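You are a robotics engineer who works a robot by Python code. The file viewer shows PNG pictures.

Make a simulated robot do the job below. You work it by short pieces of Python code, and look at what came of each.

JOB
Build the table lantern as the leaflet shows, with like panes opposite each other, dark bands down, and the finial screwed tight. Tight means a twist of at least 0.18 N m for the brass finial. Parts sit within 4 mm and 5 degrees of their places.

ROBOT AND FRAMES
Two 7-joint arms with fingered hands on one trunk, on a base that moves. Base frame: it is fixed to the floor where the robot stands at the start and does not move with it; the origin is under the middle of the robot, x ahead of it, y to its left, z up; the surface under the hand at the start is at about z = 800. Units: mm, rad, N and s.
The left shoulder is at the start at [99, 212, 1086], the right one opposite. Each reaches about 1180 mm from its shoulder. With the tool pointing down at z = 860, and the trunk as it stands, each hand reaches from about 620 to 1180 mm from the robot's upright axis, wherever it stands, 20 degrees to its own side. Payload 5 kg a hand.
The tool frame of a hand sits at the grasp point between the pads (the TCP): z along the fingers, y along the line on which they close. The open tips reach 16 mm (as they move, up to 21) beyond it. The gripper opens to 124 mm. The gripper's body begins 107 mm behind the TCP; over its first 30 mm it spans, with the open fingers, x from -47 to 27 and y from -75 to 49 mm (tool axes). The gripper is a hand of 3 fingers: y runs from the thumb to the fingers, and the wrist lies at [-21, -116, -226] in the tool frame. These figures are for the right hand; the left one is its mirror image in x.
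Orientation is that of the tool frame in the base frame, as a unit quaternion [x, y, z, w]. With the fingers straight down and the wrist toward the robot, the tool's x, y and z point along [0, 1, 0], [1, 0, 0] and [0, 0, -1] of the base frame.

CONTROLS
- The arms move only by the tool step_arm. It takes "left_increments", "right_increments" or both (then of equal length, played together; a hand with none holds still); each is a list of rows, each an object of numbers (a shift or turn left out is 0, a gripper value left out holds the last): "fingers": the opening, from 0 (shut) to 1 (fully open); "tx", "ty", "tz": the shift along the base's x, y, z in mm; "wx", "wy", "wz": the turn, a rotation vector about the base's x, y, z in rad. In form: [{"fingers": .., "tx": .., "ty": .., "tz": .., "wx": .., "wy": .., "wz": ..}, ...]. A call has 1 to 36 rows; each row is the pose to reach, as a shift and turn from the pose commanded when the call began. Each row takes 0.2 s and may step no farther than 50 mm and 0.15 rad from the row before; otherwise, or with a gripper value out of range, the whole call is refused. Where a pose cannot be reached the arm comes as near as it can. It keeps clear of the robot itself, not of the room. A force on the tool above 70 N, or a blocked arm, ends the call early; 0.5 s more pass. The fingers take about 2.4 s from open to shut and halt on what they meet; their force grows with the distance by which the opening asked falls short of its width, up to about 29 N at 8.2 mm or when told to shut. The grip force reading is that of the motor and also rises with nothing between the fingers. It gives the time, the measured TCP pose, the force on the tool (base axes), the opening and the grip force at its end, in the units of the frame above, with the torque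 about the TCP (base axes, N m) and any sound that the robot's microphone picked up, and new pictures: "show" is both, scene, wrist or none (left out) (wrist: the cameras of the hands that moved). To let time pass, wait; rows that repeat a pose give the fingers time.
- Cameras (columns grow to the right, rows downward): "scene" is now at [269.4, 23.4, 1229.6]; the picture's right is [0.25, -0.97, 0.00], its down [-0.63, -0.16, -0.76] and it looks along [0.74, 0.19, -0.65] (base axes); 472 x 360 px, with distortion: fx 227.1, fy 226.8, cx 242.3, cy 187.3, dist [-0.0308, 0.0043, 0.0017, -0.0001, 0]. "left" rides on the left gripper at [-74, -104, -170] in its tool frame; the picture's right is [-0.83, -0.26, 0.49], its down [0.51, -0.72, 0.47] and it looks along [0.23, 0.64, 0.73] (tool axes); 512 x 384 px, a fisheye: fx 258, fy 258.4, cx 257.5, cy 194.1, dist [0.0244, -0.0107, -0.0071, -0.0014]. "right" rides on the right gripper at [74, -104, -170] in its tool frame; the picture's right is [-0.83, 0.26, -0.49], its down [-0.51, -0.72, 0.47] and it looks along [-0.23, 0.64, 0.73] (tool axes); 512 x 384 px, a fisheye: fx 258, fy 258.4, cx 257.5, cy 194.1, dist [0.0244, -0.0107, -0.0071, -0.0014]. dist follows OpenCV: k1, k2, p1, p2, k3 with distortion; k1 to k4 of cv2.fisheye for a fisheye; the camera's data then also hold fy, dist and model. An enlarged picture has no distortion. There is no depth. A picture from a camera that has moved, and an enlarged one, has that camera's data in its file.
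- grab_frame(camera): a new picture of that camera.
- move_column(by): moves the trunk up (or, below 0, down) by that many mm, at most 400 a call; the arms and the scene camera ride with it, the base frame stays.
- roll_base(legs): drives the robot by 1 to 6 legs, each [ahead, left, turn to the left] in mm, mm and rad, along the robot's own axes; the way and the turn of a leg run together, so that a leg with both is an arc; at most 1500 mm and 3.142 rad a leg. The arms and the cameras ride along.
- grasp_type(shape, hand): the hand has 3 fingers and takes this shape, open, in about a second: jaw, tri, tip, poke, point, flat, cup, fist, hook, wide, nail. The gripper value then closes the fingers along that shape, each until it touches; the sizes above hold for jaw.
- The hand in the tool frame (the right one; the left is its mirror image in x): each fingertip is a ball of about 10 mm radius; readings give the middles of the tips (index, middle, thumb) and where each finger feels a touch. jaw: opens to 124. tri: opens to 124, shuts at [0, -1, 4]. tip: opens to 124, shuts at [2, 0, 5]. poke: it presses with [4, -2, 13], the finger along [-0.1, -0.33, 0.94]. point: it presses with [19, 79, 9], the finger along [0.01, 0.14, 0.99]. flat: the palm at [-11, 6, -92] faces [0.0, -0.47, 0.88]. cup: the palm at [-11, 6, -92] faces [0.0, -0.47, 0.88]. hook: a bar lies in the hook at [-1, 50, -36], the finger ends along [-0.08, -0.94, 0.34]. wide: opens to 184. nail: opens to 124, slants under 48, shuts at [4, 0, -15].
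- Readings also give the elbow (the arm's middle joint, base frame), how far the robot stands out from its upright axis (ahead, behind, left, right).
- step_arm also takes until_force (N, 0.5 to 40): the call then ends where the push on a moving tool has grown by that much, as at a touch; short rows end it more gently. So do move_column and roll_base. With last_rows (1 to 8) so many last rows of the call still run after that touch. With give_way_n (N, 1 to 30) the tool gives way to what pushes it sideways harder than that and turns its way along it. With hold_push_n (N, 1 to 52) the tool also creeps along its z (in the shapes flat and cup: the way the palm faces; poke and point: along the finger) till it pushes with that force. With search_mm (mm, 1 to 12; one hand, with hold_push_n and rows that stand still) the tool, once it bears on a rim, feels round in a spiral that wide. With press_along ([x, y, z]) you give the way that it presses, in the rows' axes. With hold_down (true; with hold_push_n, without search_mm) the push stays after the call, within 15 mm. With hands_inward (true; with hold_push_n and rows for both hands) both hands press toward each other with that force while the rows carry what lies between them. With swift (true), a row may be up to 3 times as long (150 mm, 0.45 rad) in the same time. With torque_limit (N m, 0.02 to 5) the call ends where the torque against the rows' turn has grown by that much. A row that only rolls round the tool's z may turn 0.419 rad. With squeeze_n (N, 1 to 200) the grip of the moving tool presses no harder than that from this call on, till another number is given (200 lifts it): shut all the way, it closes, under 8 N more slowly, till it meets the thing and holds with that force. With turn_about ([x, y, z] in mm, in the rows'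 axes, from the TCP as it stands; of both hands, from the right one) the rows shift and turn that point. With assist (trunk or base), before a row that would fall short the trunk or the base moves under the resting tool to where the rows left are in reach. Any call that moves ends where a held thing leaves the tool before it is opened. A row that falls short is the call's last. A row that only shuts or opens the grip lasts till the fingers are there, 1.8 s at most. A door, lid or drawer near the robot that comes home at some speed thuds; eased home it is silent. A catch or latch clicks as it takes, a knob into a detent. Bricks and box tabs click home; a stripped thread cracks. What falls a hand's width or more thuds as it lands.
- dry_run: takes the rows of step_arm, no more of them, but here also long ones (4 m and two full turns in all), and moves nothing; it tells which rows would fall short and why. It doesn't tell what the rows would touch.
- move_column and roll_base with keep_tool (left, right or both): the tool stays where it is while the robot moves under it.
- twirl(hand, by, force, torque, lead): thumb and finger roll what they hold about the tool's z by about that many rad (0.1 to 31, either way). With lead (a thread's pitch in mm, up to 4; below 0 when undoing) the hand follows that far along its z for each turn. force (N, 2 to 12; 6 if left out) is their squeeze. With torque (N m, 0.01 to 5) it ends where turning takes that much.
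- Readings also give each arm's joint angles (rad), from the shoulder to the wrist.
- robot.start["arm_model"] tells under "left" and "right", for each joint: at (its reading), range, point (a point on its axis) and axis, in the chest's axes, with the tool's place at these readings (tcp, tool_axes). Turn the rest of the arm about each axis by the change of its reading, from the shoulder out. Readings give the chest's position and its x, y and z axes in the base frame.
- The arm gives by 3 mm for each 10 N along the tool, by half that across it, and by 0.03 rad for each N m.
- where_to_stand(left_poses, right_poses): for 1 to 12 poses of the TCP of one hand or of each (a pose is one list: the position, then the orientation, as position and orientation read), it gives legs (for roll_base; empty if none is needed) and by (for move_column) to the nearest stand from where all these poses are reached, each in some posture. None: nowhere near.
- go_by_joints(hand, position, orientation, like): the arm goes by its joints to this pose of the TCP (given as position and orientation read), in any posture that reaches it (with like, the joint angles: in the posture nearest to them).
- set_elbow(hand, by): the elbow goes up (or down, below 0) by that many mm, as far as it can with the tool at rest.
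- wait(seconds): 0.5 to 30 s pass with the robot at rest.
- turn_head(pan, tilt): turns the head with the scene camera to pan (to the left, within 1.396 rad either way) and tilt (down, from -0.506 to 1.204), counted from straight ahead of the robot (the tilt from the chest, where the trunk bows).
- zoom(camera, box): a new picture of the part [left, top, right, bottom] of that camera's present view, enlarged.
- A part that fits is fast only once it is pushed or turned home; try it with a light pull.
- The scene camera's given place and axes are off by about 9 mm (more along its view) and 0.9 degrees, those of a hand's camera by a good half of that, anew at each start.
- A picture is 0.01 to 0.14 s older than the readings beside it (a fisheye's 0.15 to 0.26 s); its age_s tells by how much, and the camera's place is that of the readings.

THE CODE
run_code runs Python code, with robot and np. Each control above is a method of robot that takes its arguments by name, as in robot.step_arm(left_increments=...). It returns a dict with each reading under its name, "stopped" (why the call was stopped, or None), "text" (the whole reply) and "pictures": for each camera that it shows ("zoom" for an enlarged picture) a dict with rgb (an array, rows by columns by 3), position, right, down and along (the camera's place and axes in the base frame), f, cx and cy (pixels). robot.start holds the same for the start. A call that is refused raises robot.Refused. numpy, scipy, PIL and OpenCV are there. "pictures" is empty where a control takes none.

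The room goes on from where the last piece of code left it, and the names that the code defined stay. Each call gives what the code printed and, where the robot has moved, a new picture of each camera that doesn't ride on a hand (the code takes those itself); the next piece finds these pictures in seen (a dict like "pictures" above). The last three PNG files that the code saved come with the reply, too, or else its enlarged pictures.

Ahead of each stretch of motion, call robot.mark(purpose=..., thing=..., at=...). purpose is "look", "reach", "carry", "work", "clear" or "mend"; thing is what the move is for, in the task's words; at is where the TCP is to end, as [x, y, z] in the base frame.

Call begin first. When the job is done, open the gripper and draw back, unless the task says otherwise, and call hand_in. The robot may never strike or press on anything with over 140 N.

Request:
begin()

```text
The code runs in /workdir/runs/start0.
t: 0.0
left_position: [560.1, 484.4, 1130.6]
left_orientation: [0.707, 0.708, 0.001, -0.001]
left_ft_force: [-0.2, 0.2, 0.0]
left_ft_torque: [0.02, 0.02, 0.0]
left_opening: 123.6
left_grasp_force: 0.1
left_shape: jaw
left_fingertips: [[-9.2, 70.9, 3.9], [16.7, 70.7, 5.3], [-0.7, -72.2, 2.8]]
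left_joint angles: [0.862, 1.571, 0.431, 2.084, 1.58, -1.585, 0.513]
left_elbow: [126.0, 691.2, 1112.3]
right_position: [732.5, -57.5, 1130.8]
right_orientation: [0.707, 0.707, 0.0, 0.0]
right_ft_force: [-0.2, 0.8, 0.7]
right_ft_torque: [-0.01, 0.03, 0.02]
right_opening: 123.7
right_grasp_force: 0.0
right_shape: jaw
right_fingertips: [[9.1, 70.9, 3.9], [-16.0, 71.7, 5.1], [-0.2, -72.4, 2.1]]
right_joint angles: [2.135, 0.494, -0.857, 1.885, 1.028, -2.011, 1.038]
right_elbow: [534.4, -412.4, 1078.4]
trunk travel left (down, up): [-275.0, 288.0]
robot x, y, heading: [-1.0, 0.1, 0.0]
stands out: [829.0, 297.0, 768.0, 506.0]
chest position: [82.5, 1.5, 1099.0]
chest axes: [[0.8074, 0.0, -0.59], [0.0, 1.0, 0.0], [0.59, 0.0, 0.8074]]
head pan, tilt: [0.25, 0.705]
at 0 s; pictures: scene
```

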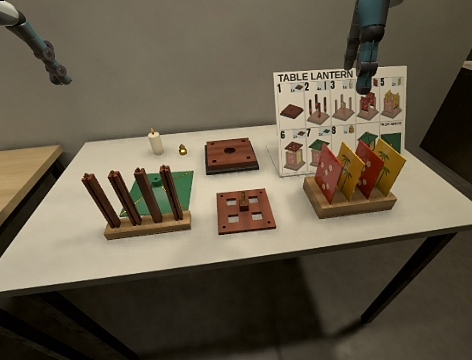

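```python
from PIL import Image
import cv2, os
print(robot.start.keys())
print(robot.start['arm_model'])
def sv(p,name,scale=1):
    im=Image.fromarray(p['rgb'])
    if scale!=1: im=im.resize((int(im.width*scale),int(im.height*scale)),Image.LANCZOS)
    im.save(name)
def Z(cam,box,name):
    r=robot.zoom(camera=cam,box=box)
    p=r['pictures']['zoom']
    sv(p,name)
    return p
p=Z('scene',[268,60,412,180],'z1.png')
print({k:v for k,v in p.items() if k!='rgb'},p['rgb'].shape)
p2=Z('scene',[70,120,210,250],'z2.png')
p3=Z('scene',[190,120,410,250],'z3.png')
print({k:v for k,v in robot.start['pictures']['scene'].items() if k!='rgb'})
```

```text
dict_keys(['stopped', 'text', 't', 'left_position', 'left_orientation', 'left_ft_force', 'left_ft_torque', 'left_opening', 'left_grasp_force', 'left_shape', 'left_fingertips', 'left_joint angles', 'left_elbow', 'right_position', 'right_orientation', 'right_ft_force', 'right_ft_torque', 'right_opening', 'right_grasp_force', 'right_shape', 'right_fingertips', 'right_joint angles', 'right_elbow', 'trunk travel left (down, up)', 'robot x, y, heading', 'stands out', 'chest position', 'chest axes', 'head pan, tilt', 'pictures', 'arm_model'])
{'left': {'at': [0.86237, 1.57132, 0.43145, 2.08375, 1.57987, -1.58546, 0.51365], 'range': [[-1.15192, 2.96706], [-0.40143, 2.56563], [-2.56563, 2.56563], [0.03491, 2.51327], [-2.86234, 2.86234], [-2.00713, 2.00713], [-3.00197, 3.00197]], 'point': [[20.0, 127.9, 0.0], [20.0, 211.7, 0.0], [19.9, 355.2, 0.0], [29.6, 690.1, 34.7], [68.1, 652.0, 170.1], [139.7, 504.6, 421.7], [192.4, 504.6, 405.8]], 'axis': [[0.0, -1.0, 0.0], [0.6507, 0.0, 0.7593], [0.0004, -1.0, -0.0004], [0.9619, 0.0005, -0.2735], [-0.2385, 0.4909, -0.8379], [-0.1426, -0.8712, -0.4698], [-0.957, 0.0002, 0.29]], 'slides': [False, False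, False, False, False, False, False], 'tcp': [366.2, 483.2, 307.9], 'tool_axes': [[0.0001, 1.0, -0.0004], [0.8076, 0.0002, 0.5898], [0.5898, -0.0004, -0.8076]]}, 'right': {'at': [2.13401, 0.4941, -0.85783, 1.88513, 1.02765, -2.0101, 1.03882], 'range': [[-1.15192, 2.96706], [-0.40143, 2.56563], [-2.56563, 2.56563], [0.03491, 2.51327], [-2.86234, 2.86234], [-2.00713, 2.00713], [-3.00197, 3.00197]], 'point': [[20.0, -128.0, 0.0], [20.0, -211.7, 0.0], [126.8, -279.8, 67.5], [374.4, -414.7, 251.6], [360.7, -313.3, 355.5], [278.4, -79.1, 524.5], [331.1, -79.1, 508.5]], 'axis': [[0.0, -1.0, 0.0], [0.534, 0.0, -0.8455], [0.7444, -0.4742, 0.4701], [-0.6662, -0.5759, 0.4739], [-0.2739, 0.7799, 0.5628], [0.2496, -0.5074, 0.8247], [0.9571, -0.0001, -0.2897]], 'slides': [False, False, False, False, False, False, False], 'tcp': [505.0, -57.8, 410.7], 'tool_axes': [[0.0002, 1.0, 0.0002], [0.8074, -0.0002, 0.59], [0.59, 0.0, -0.8074]]}}
{'position': array([ 269.4,   23.4, 1229.6]), 'right': array([ 0.2477, -0.9688,  0.    ]), 'down': array([-0.6283, -0.1607, -0.7612]), 'along': array([ 0.7375,  0.1886, -0.6485]), 'f': 654.0, 'cx': -52.5, 'cy': 378.1, 'age_s': 0.028} (357, 472, 3)
{'position': array([ 269.4,   23.4, 1229.6]), 'right': array([ 0.2477, -0.9688,  0.    ]), 'down': array([-0.6283, -0.1607, -0.7612]), 'along': array([ 0.7375,  0.1886, -0.6485]), 'f': 227.1, 'cx': 242.3, 'cy': 187.3, 'fy': 226.8, 'dist': array([-0.0308,  0.0043,  0.0017, -0.0001,  0.    ]), 'model': 'radial', 'age_s': 0.028}
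at 0 s; pictures: z1.png, z2.png, z3.png
```

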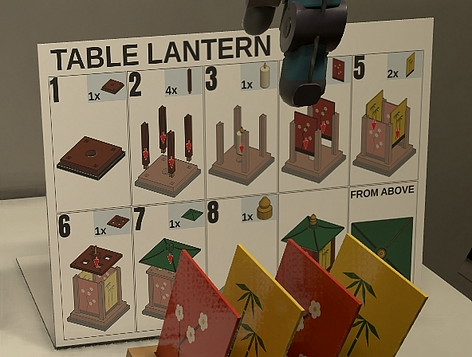

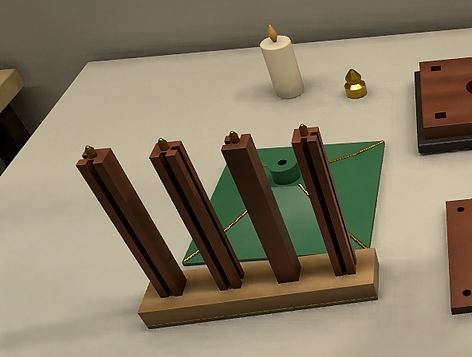

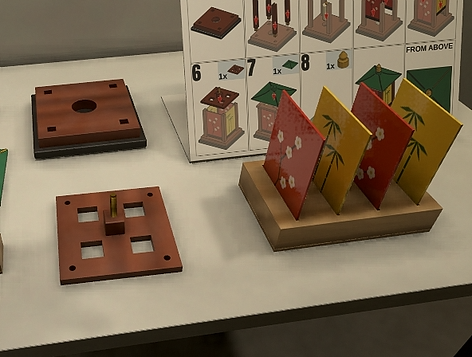

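```python
def Zs(cam,box,name,scale=2):
    r=robot.zoom(camera=cam,box=box)
    p=r['pictures']['zoom']
    sv(p,name,scale)
    return p
p=Zs('scene',[274,76,346,130],'z1.png')
p=Zs('scene',[335,72,410,128],'z2.png')
p=Zs('scene',[274,118,350,176],'z3.png')
```

```text
at 0 s; pictures: z1.png, z2.png, z3.png
```

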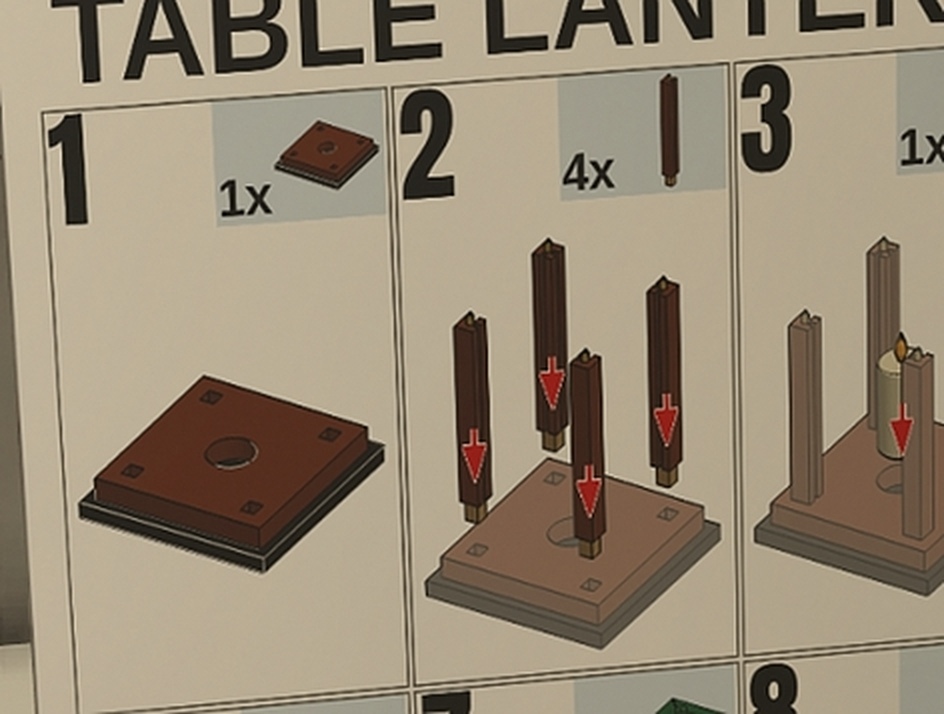

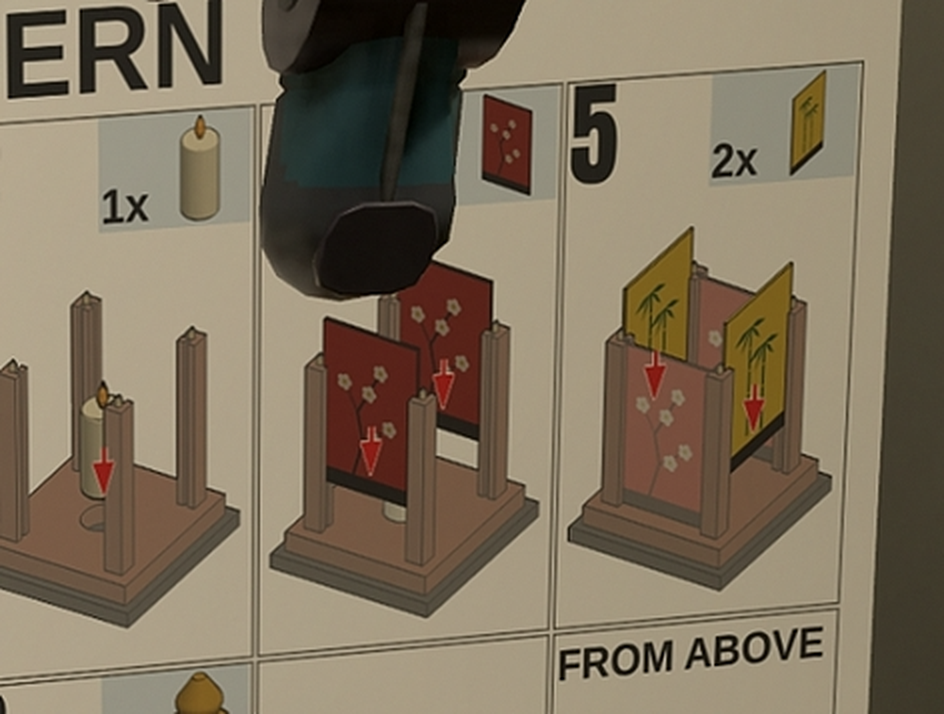

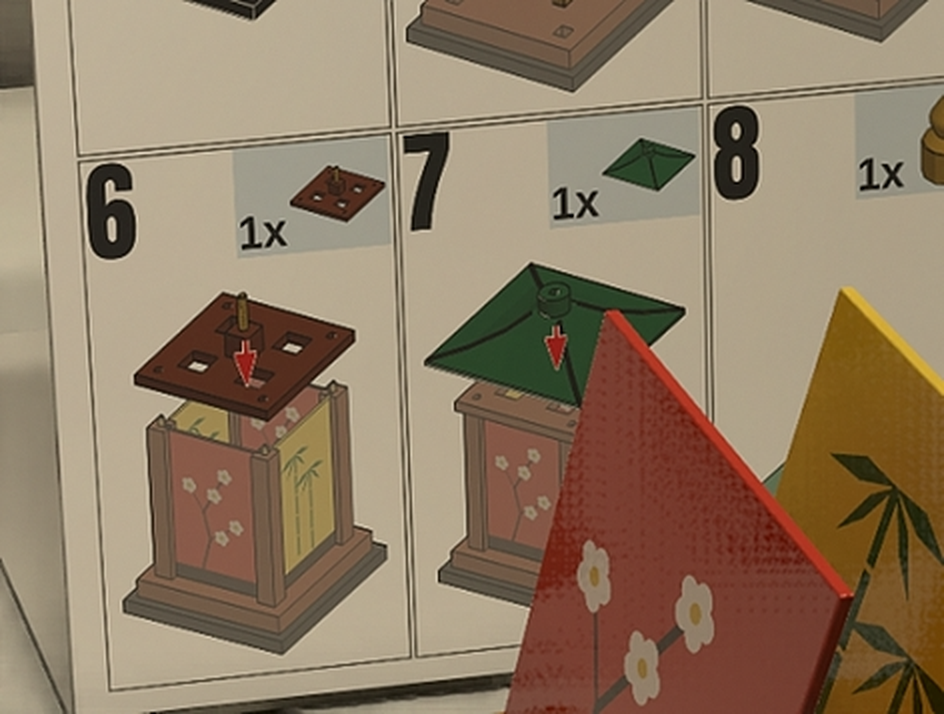

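```python
pP=Zs('scene',[76,155,196,245],'z1.png')
pB=Zs('scene',[196,128,268,182],'z2.png')
pN=Zs('scene',[298,128,412,224],'z3.png')
```

```text
at 0 s; pictures: z1.png, z2.png, z3.png
```

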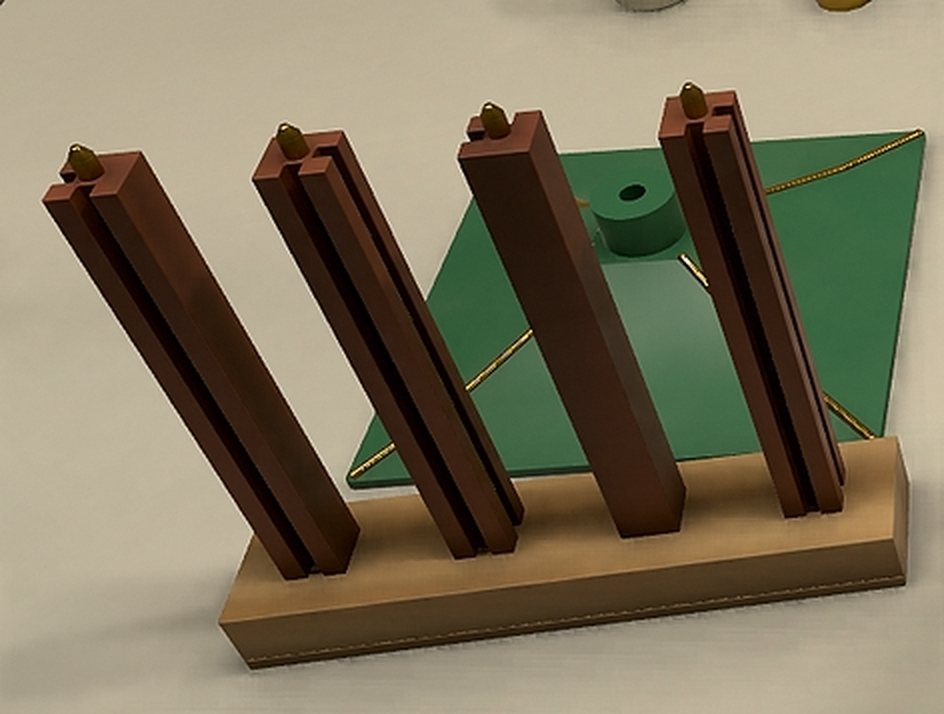

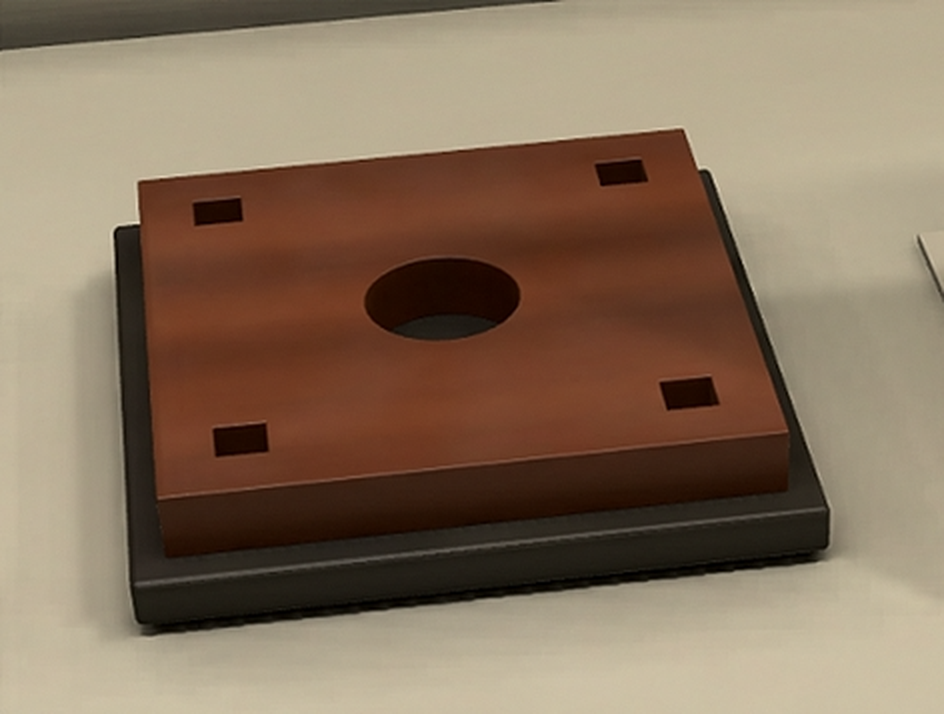

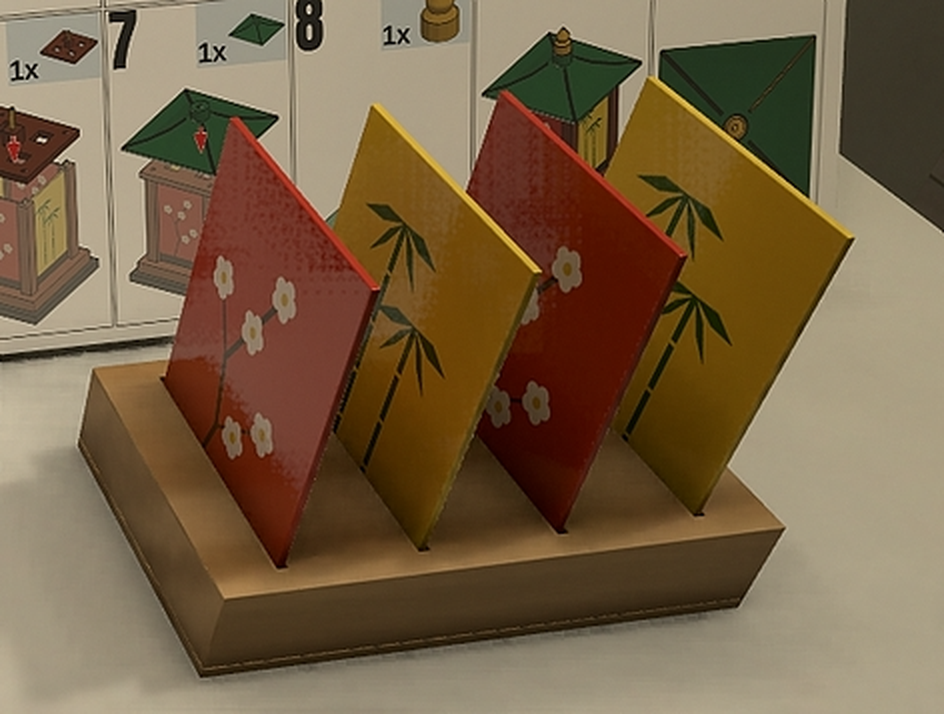

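```python
pT=Zs('scene',[76,160,136,205],'z1.png')
pT2=Zs('scene',[125,156,185,201],'z2.png')
pL=Zs('scene',[208,180,284,240],'z3.png')
```

```text
at 0 s; pictures: z1.png, z2.png, z3.png
```

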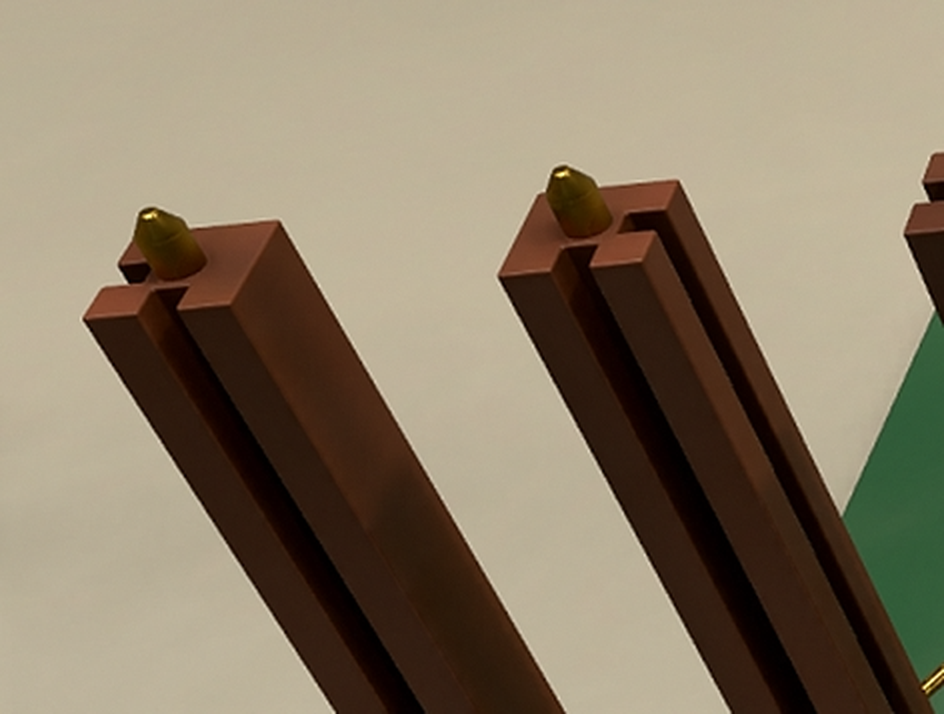

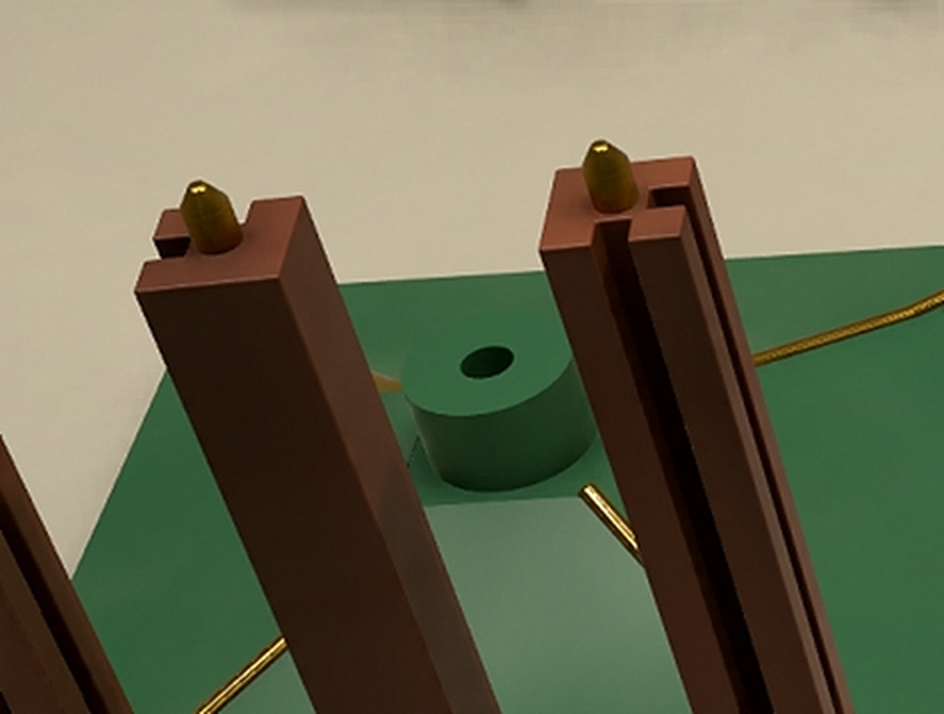

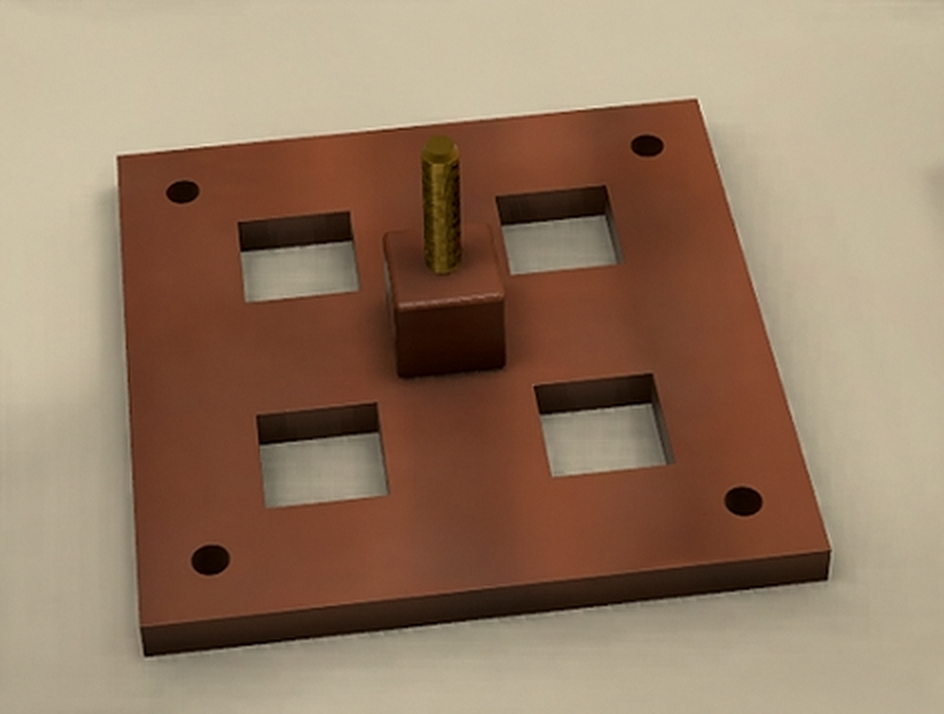

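```python
pC=Zs('scene',[138,120,198,165],'z1.png')
L0=robot.grab_frame(camera='left')['pictures']['left']
R0=robot.grab_frame(camera='right')['pictures']['right']
sv(L0,'z2.png',2); sv(R0,'z3.png',2)
print({k:v for k,v in L0.items() if k!='rgb'})
print({k:v for k,v in R0.items() if k!='rgb'})
```

```text
{'position': array([ 457.6,  409.2, 1300.7]), 'right': array([-0.2614, -0.8306, -0.4918]), 'down': array([-0.7232,  0.5059, -0.4701]), 'along': array([ 0.6392,  0.2327, -0.7329]), 'f': 258.0, 'cx': 257.5, 'cy': 194.1, 'fy': 258.4, 'dist': array([ 0.0244, -0.0107, -0.0071, -0.0014]), 'model': 'fisheye', 'age_s': 0.162}
{'position': array([ 629.1,   14.1, 1302.5]), 'right': array([ 0.2609, -0.831 ,  0.4913]), 'down': array([-0.7214, -0.506 , -0.4729]), 'along': array([ 0.6416, -0.231 , -0.7315]), 'f': 258.0, 'cx': 257.5, 'cy': 194.1, 'fy': 258.4, 'dist': array([ 0.0244, -0.0107, -0.0071, -0.0014]), 'model': 'fisheye', 'age_s': 0.19}
at 0 s; pictures: z1.png, z2.png, z3.png
```

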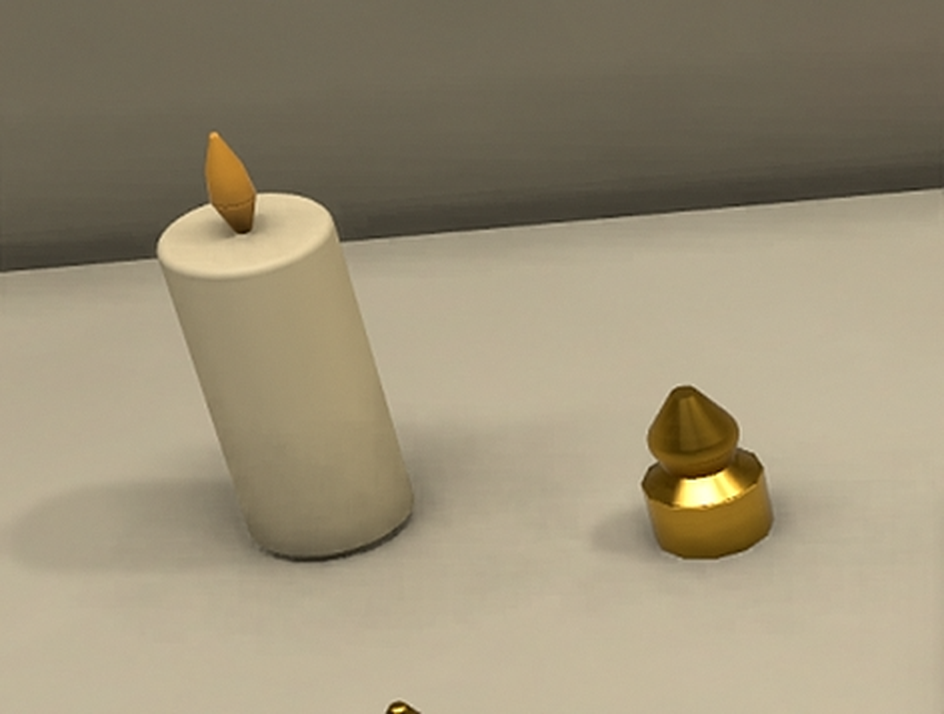

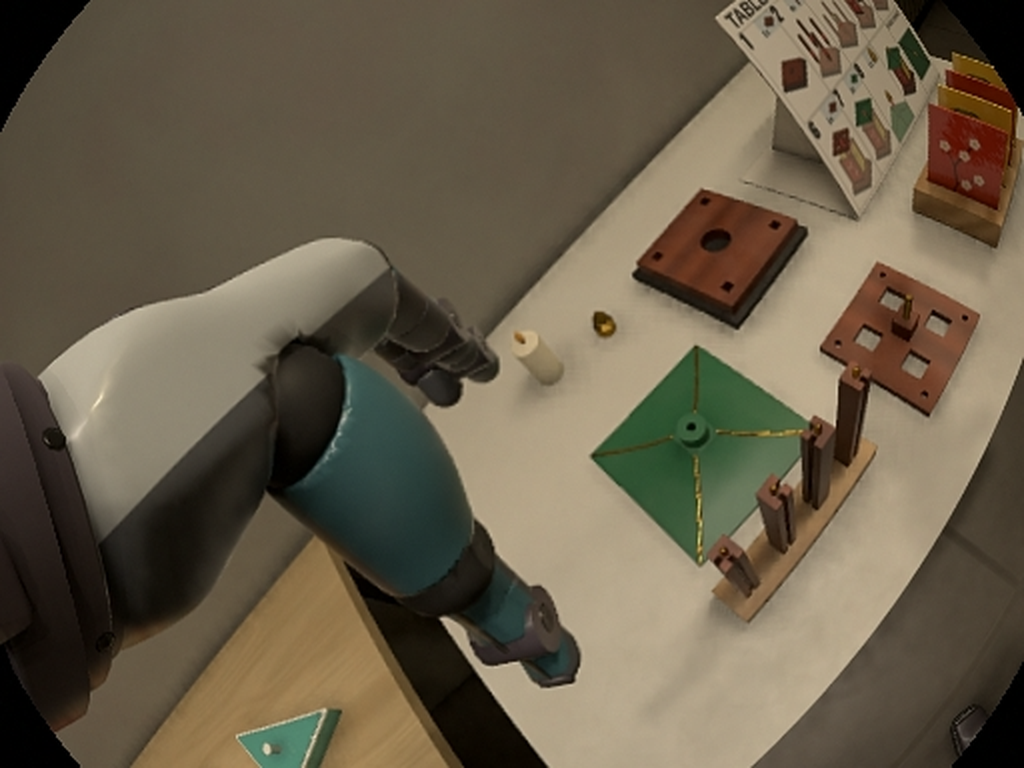

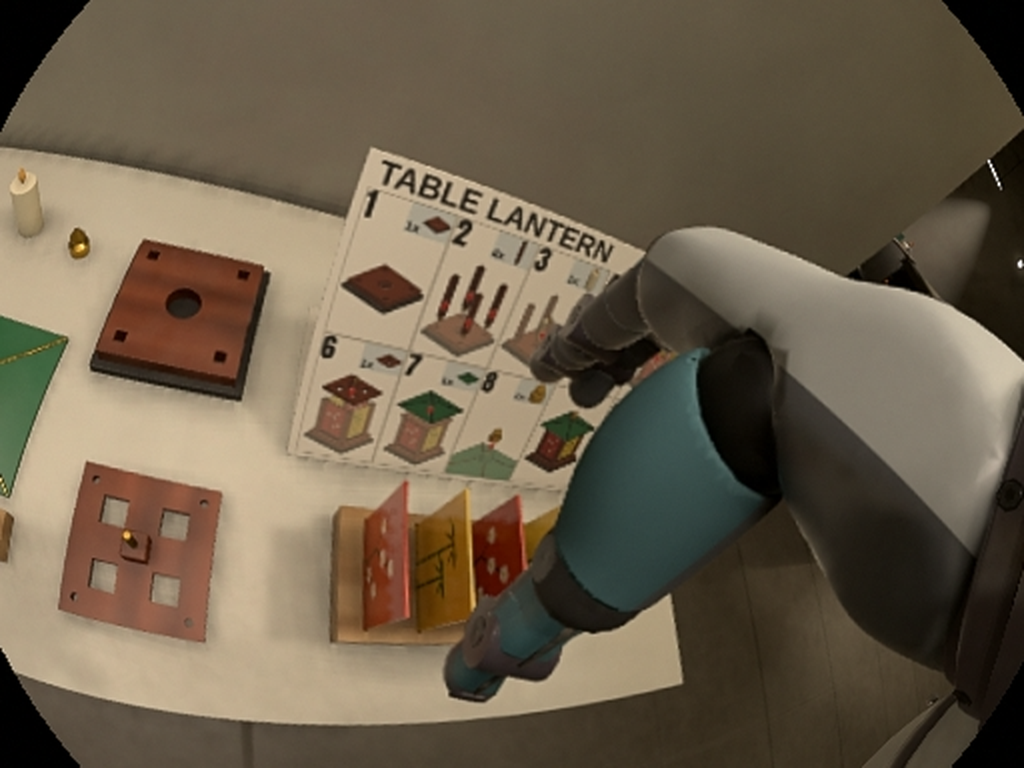

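```python
LB=Zs('left',[308,85,412,169],'z1.png')
LL=Zs('left',[400,122,500,212],'z2.png')
LP=Zs('left',[335,172,465,316],'z3.png')
for p in (LB,LL,LP): print({k:v for k,v in p.items() if k!='rgb'},p['rgb'].shape)
```

```text
{'position': array([ 457.6,  409.2, 1300.7]), 'right': array([-0.2614, -0.8306, -0.4918]), 'down': array([-0.7232,  0.5059, -0.4701]), 'along': array([ 0.6392,  0.2327, -0.7329]), 'f': 971.4, 'cx': -193.4, 'cy': 552.4, 'age_s': 0.162} (512, 512, 3)
{'position': array([ 457.6,  409.2, 1300.7]), 'right': array([-0.2614, -0.8306, -0.4918]), 'down': array([-0.7232,  0.5059, -0.4701]), 'along': array([ 0.6392,  0.2327, -0.7329]), 'f': 640.7, 'cx': -392.8, 'cy': 358.2, 'age_s': 0.162} (512, 512, 3)
{'position': array([ 457.6,  409.2, 1300.7]), 'right': array([-0.2614, -0.8306, -0.4918]), 'down': array([-0.7232,  0.5059, -0.4701]), 'along': array([ 0.6392,  0.2327, -0.7329]), 'f': 613.0, 'cx': -190.0, 'cy': 83.4, 'age_s': 0.162} (512, 512, 3)
at 0 s; pictures: z1.png, z2.png, z3.png
```

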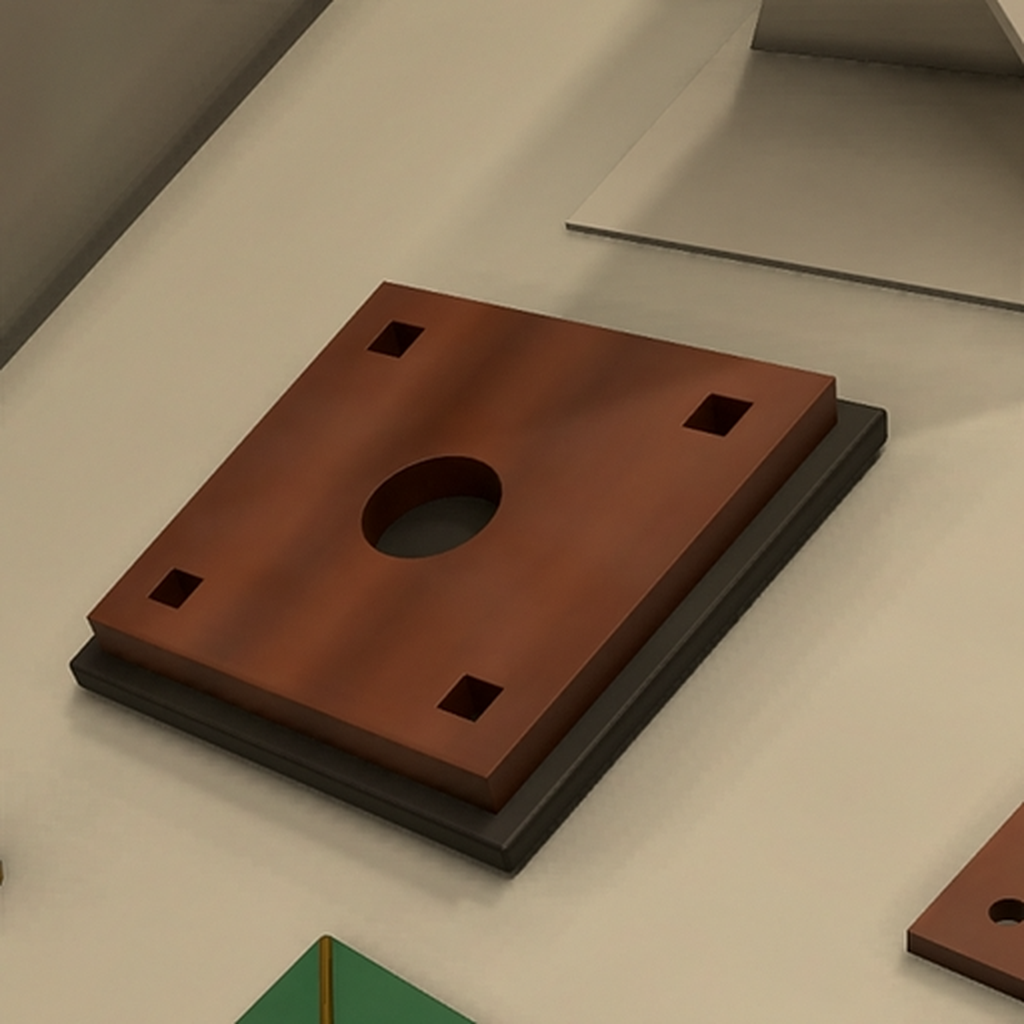

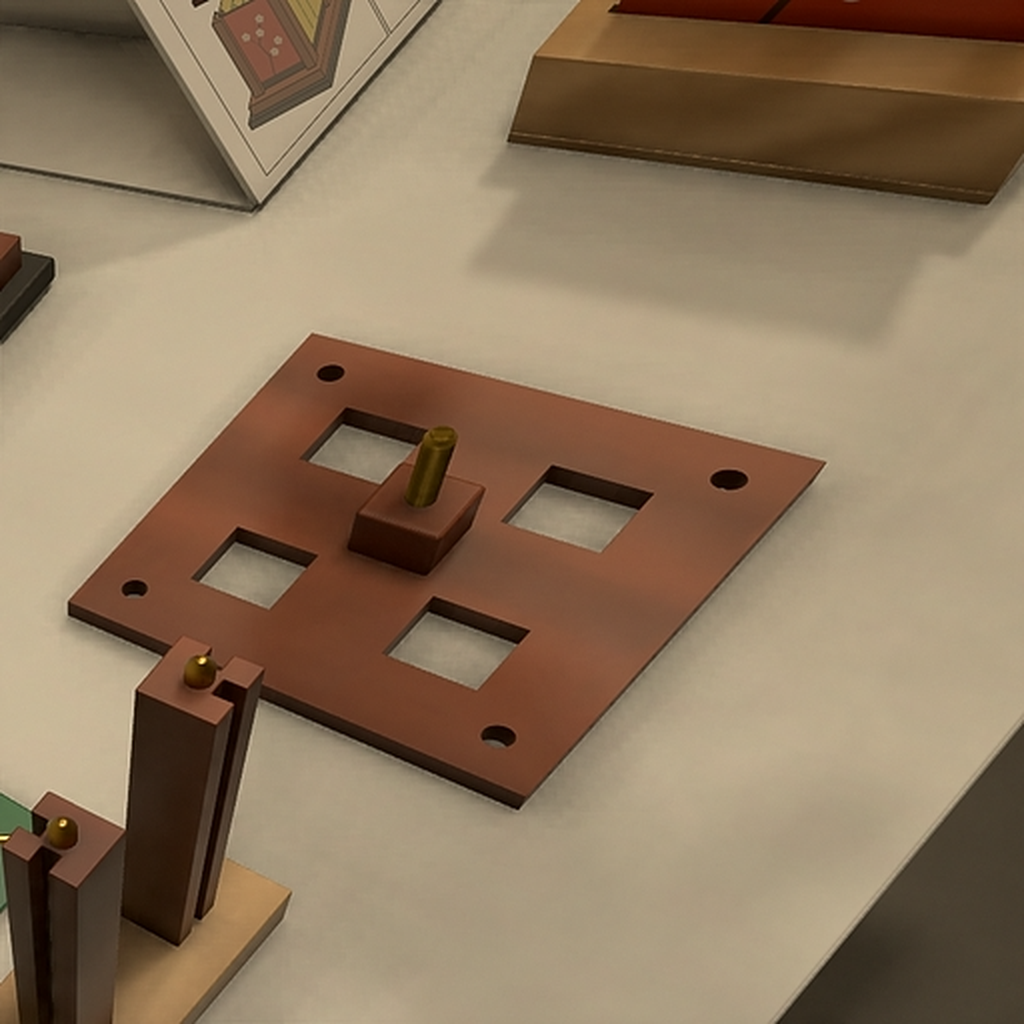

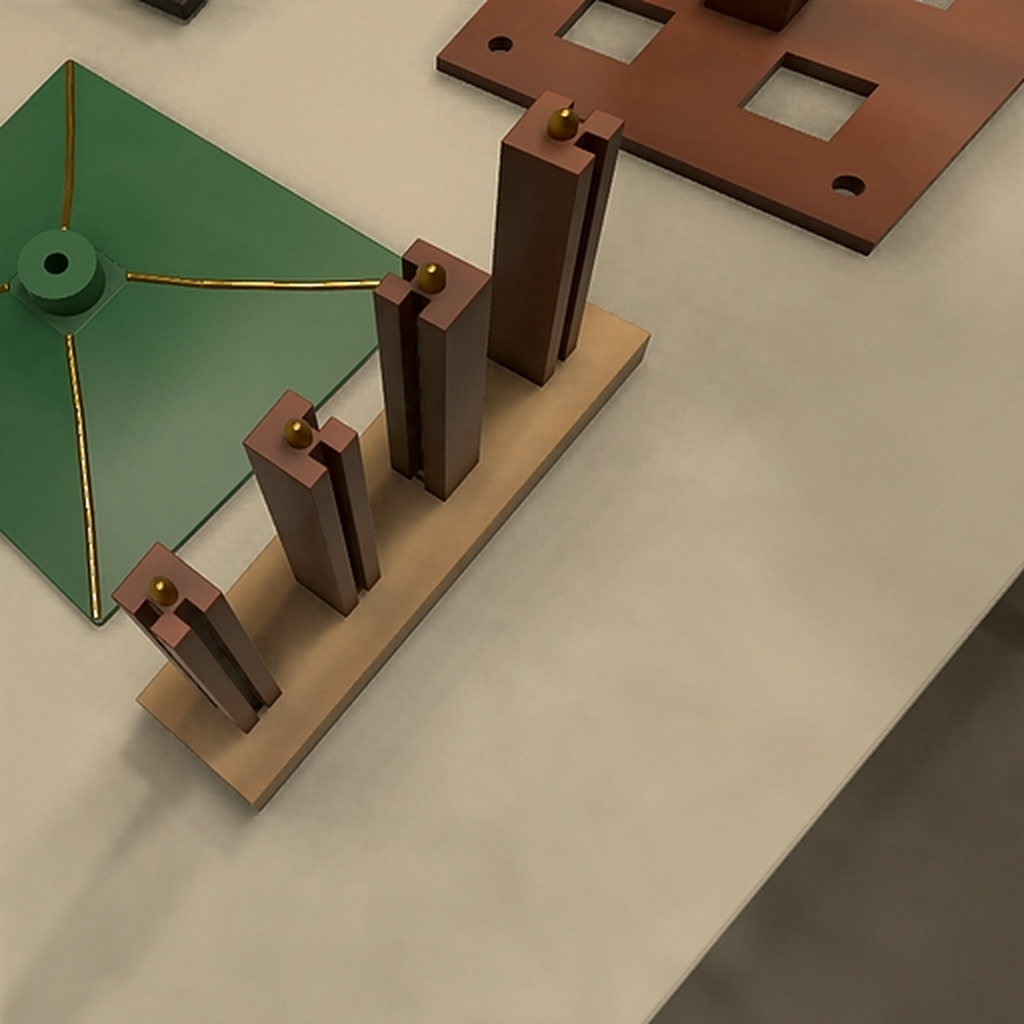

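```python
RB=Zs('right',[36,112,144,204],'z1.png')
RL=Zs('right',[20,224,122,326],'z2.png')
RN=Zs('right',[155,228,295,333],'z3.png')
for p in (RB,RL,RN): print({k:v for k,v in p.items() if k!='rgb'},p['rgb'].shape)
```

```text
{'position': array([ 629.1,   14.1, 1302.5]), 'right': array([ 0.2609, -0.831 ,  0.4913]), 'down': array([-0.7214, -0.506 , -0.4729]), 'along': array([ 0.6416, -0.231 , -0.7315]), 'f': 698.4, 'cx': 839.0, 'cy': 393.2, 'age_s': 0.19} (512, 512, 3)
{'position': array([ 629.1,   14.1, 1302.5]), 'right': array([ 0.2609, -0.831 ,  0.4913]), 'down': array([-0.7214, -0.506 , -0.4729]), 'along': array([ 0.6416, -0.231 , -0.7315]), 'f': 540.7, 'cx': 824.4, 'cy': -7.3, 'age_s': 0.19} (512, 512, 3)
{'position': array([ 629.1,   14.1, 1302.5]), 'right': array([ 0.2609, -0.831 ,  0.4913]), 'down': array([-0.7214, -0.506 , -0.4729]), 'along': array([ 0.6416, -0.231 , -0.7315]), 'f': 818.1, 'cx': 379.8, 'cy': -55.5, 'age_s': 0.19} (512, 512, 3)
at 0 s; pictures: z1.png, z2.png, z3.png
```

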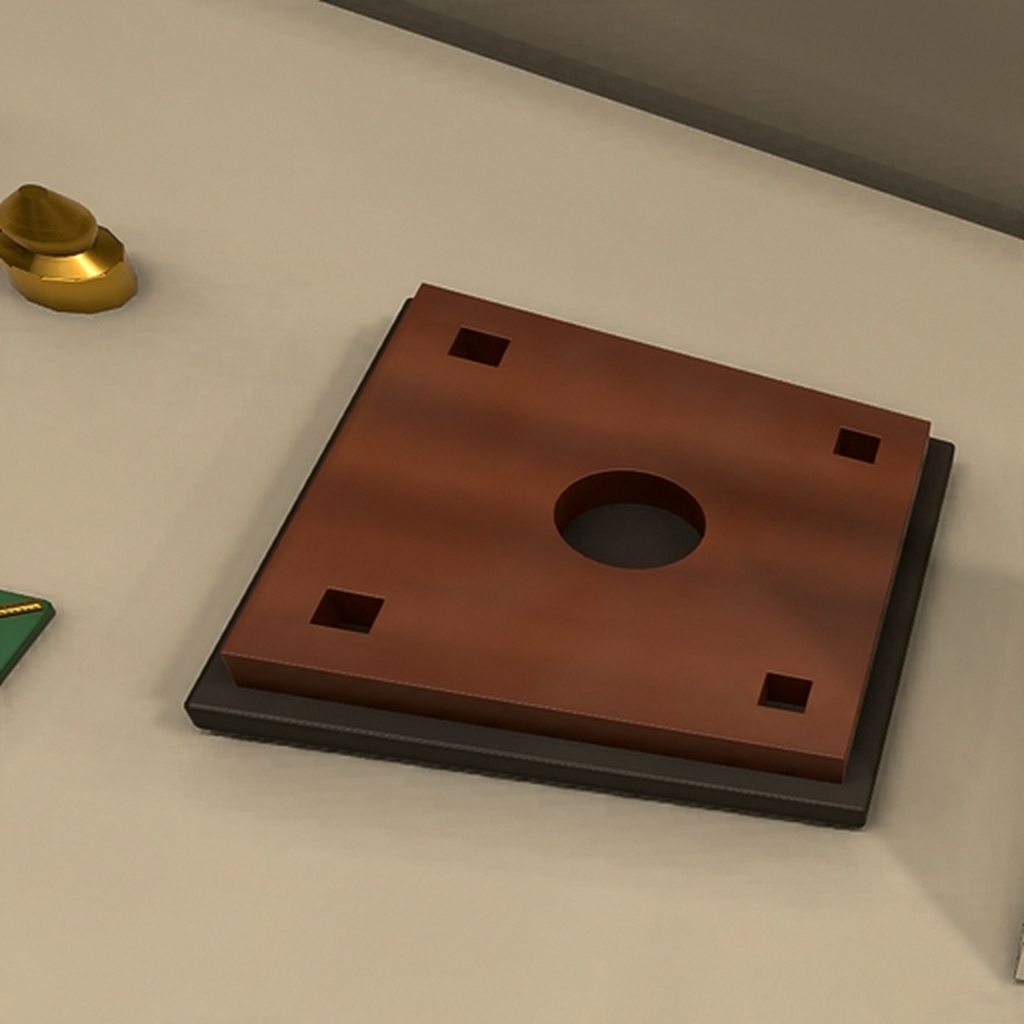

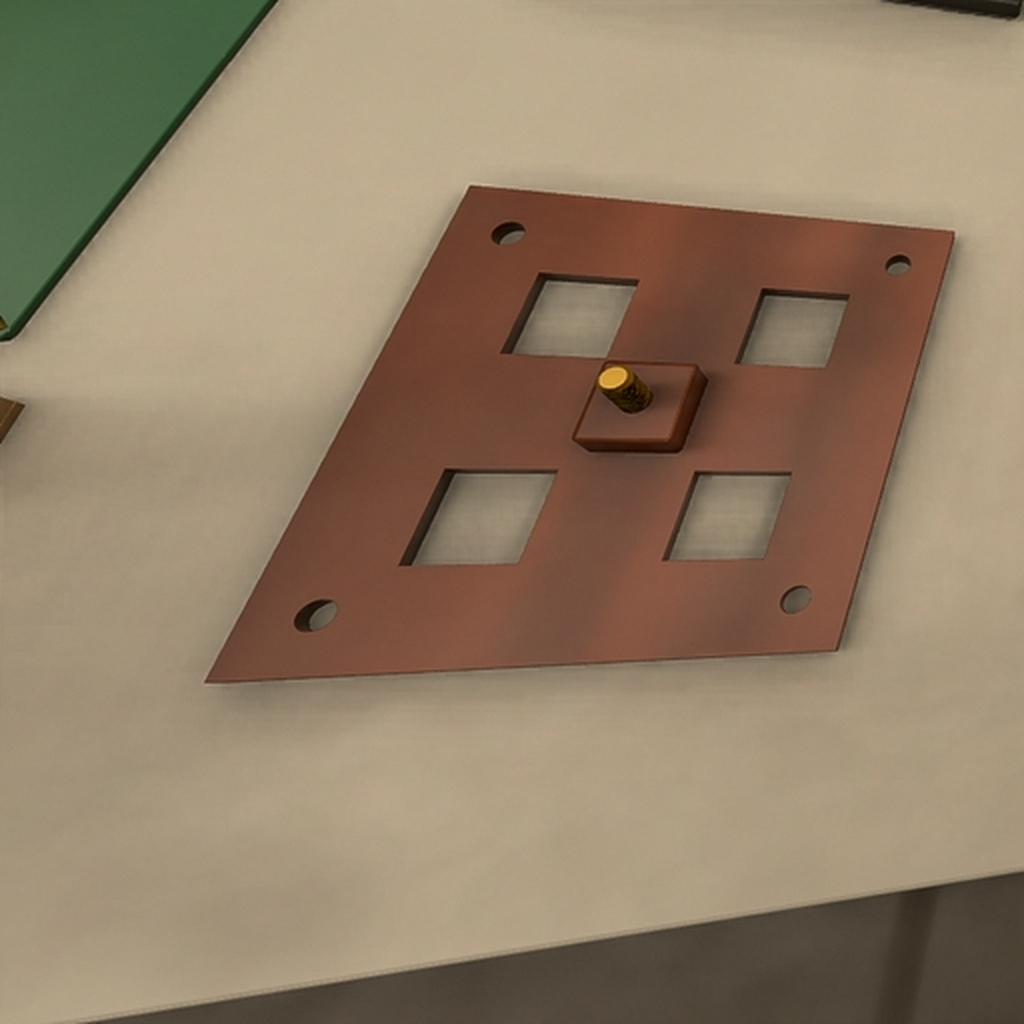

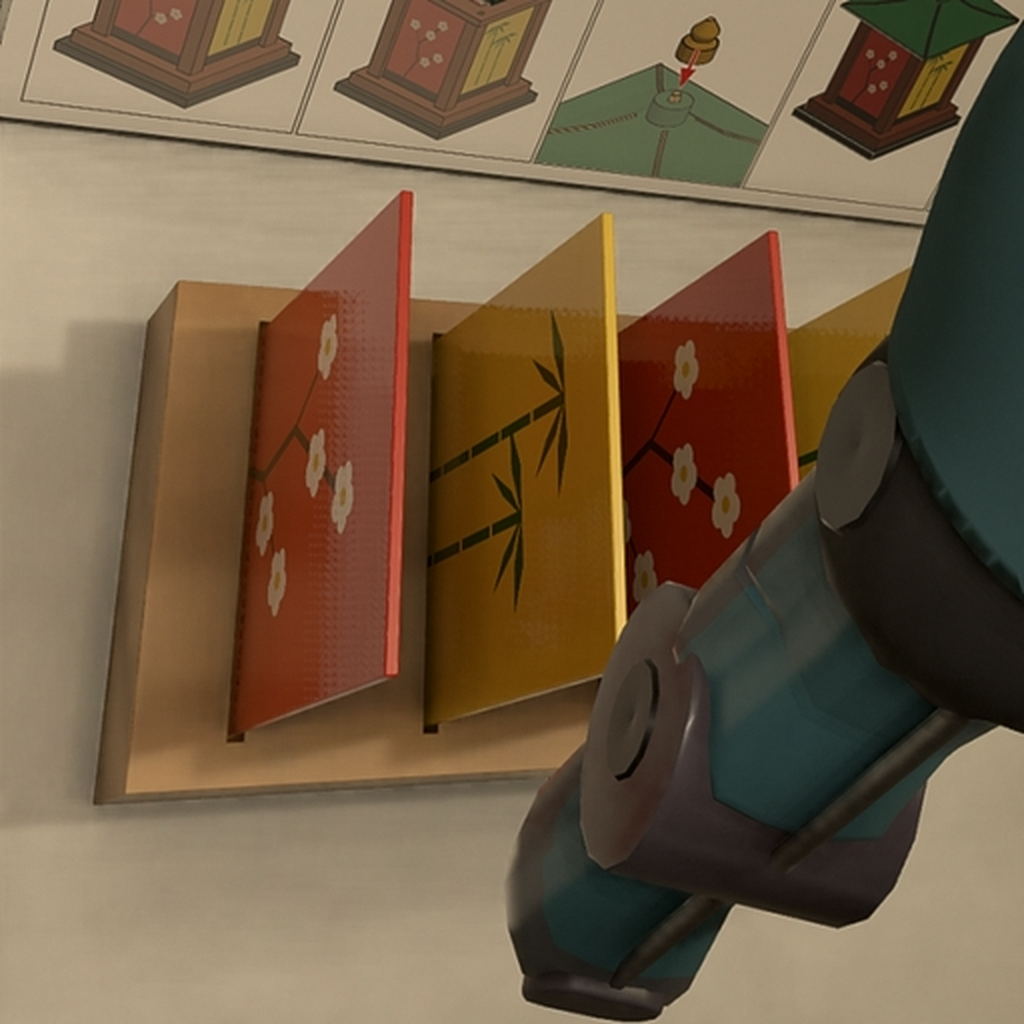

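```python
LC=Zs('left',[245,140,325,205],'z1.png')
LR=Zs('left',[288,165,412,289],'z2.png')
LN=Zs('left',[448,20,511,128],'z3.png')
```

```text
at 0 s; pictures: z1.png, z2.png, z3.png
```

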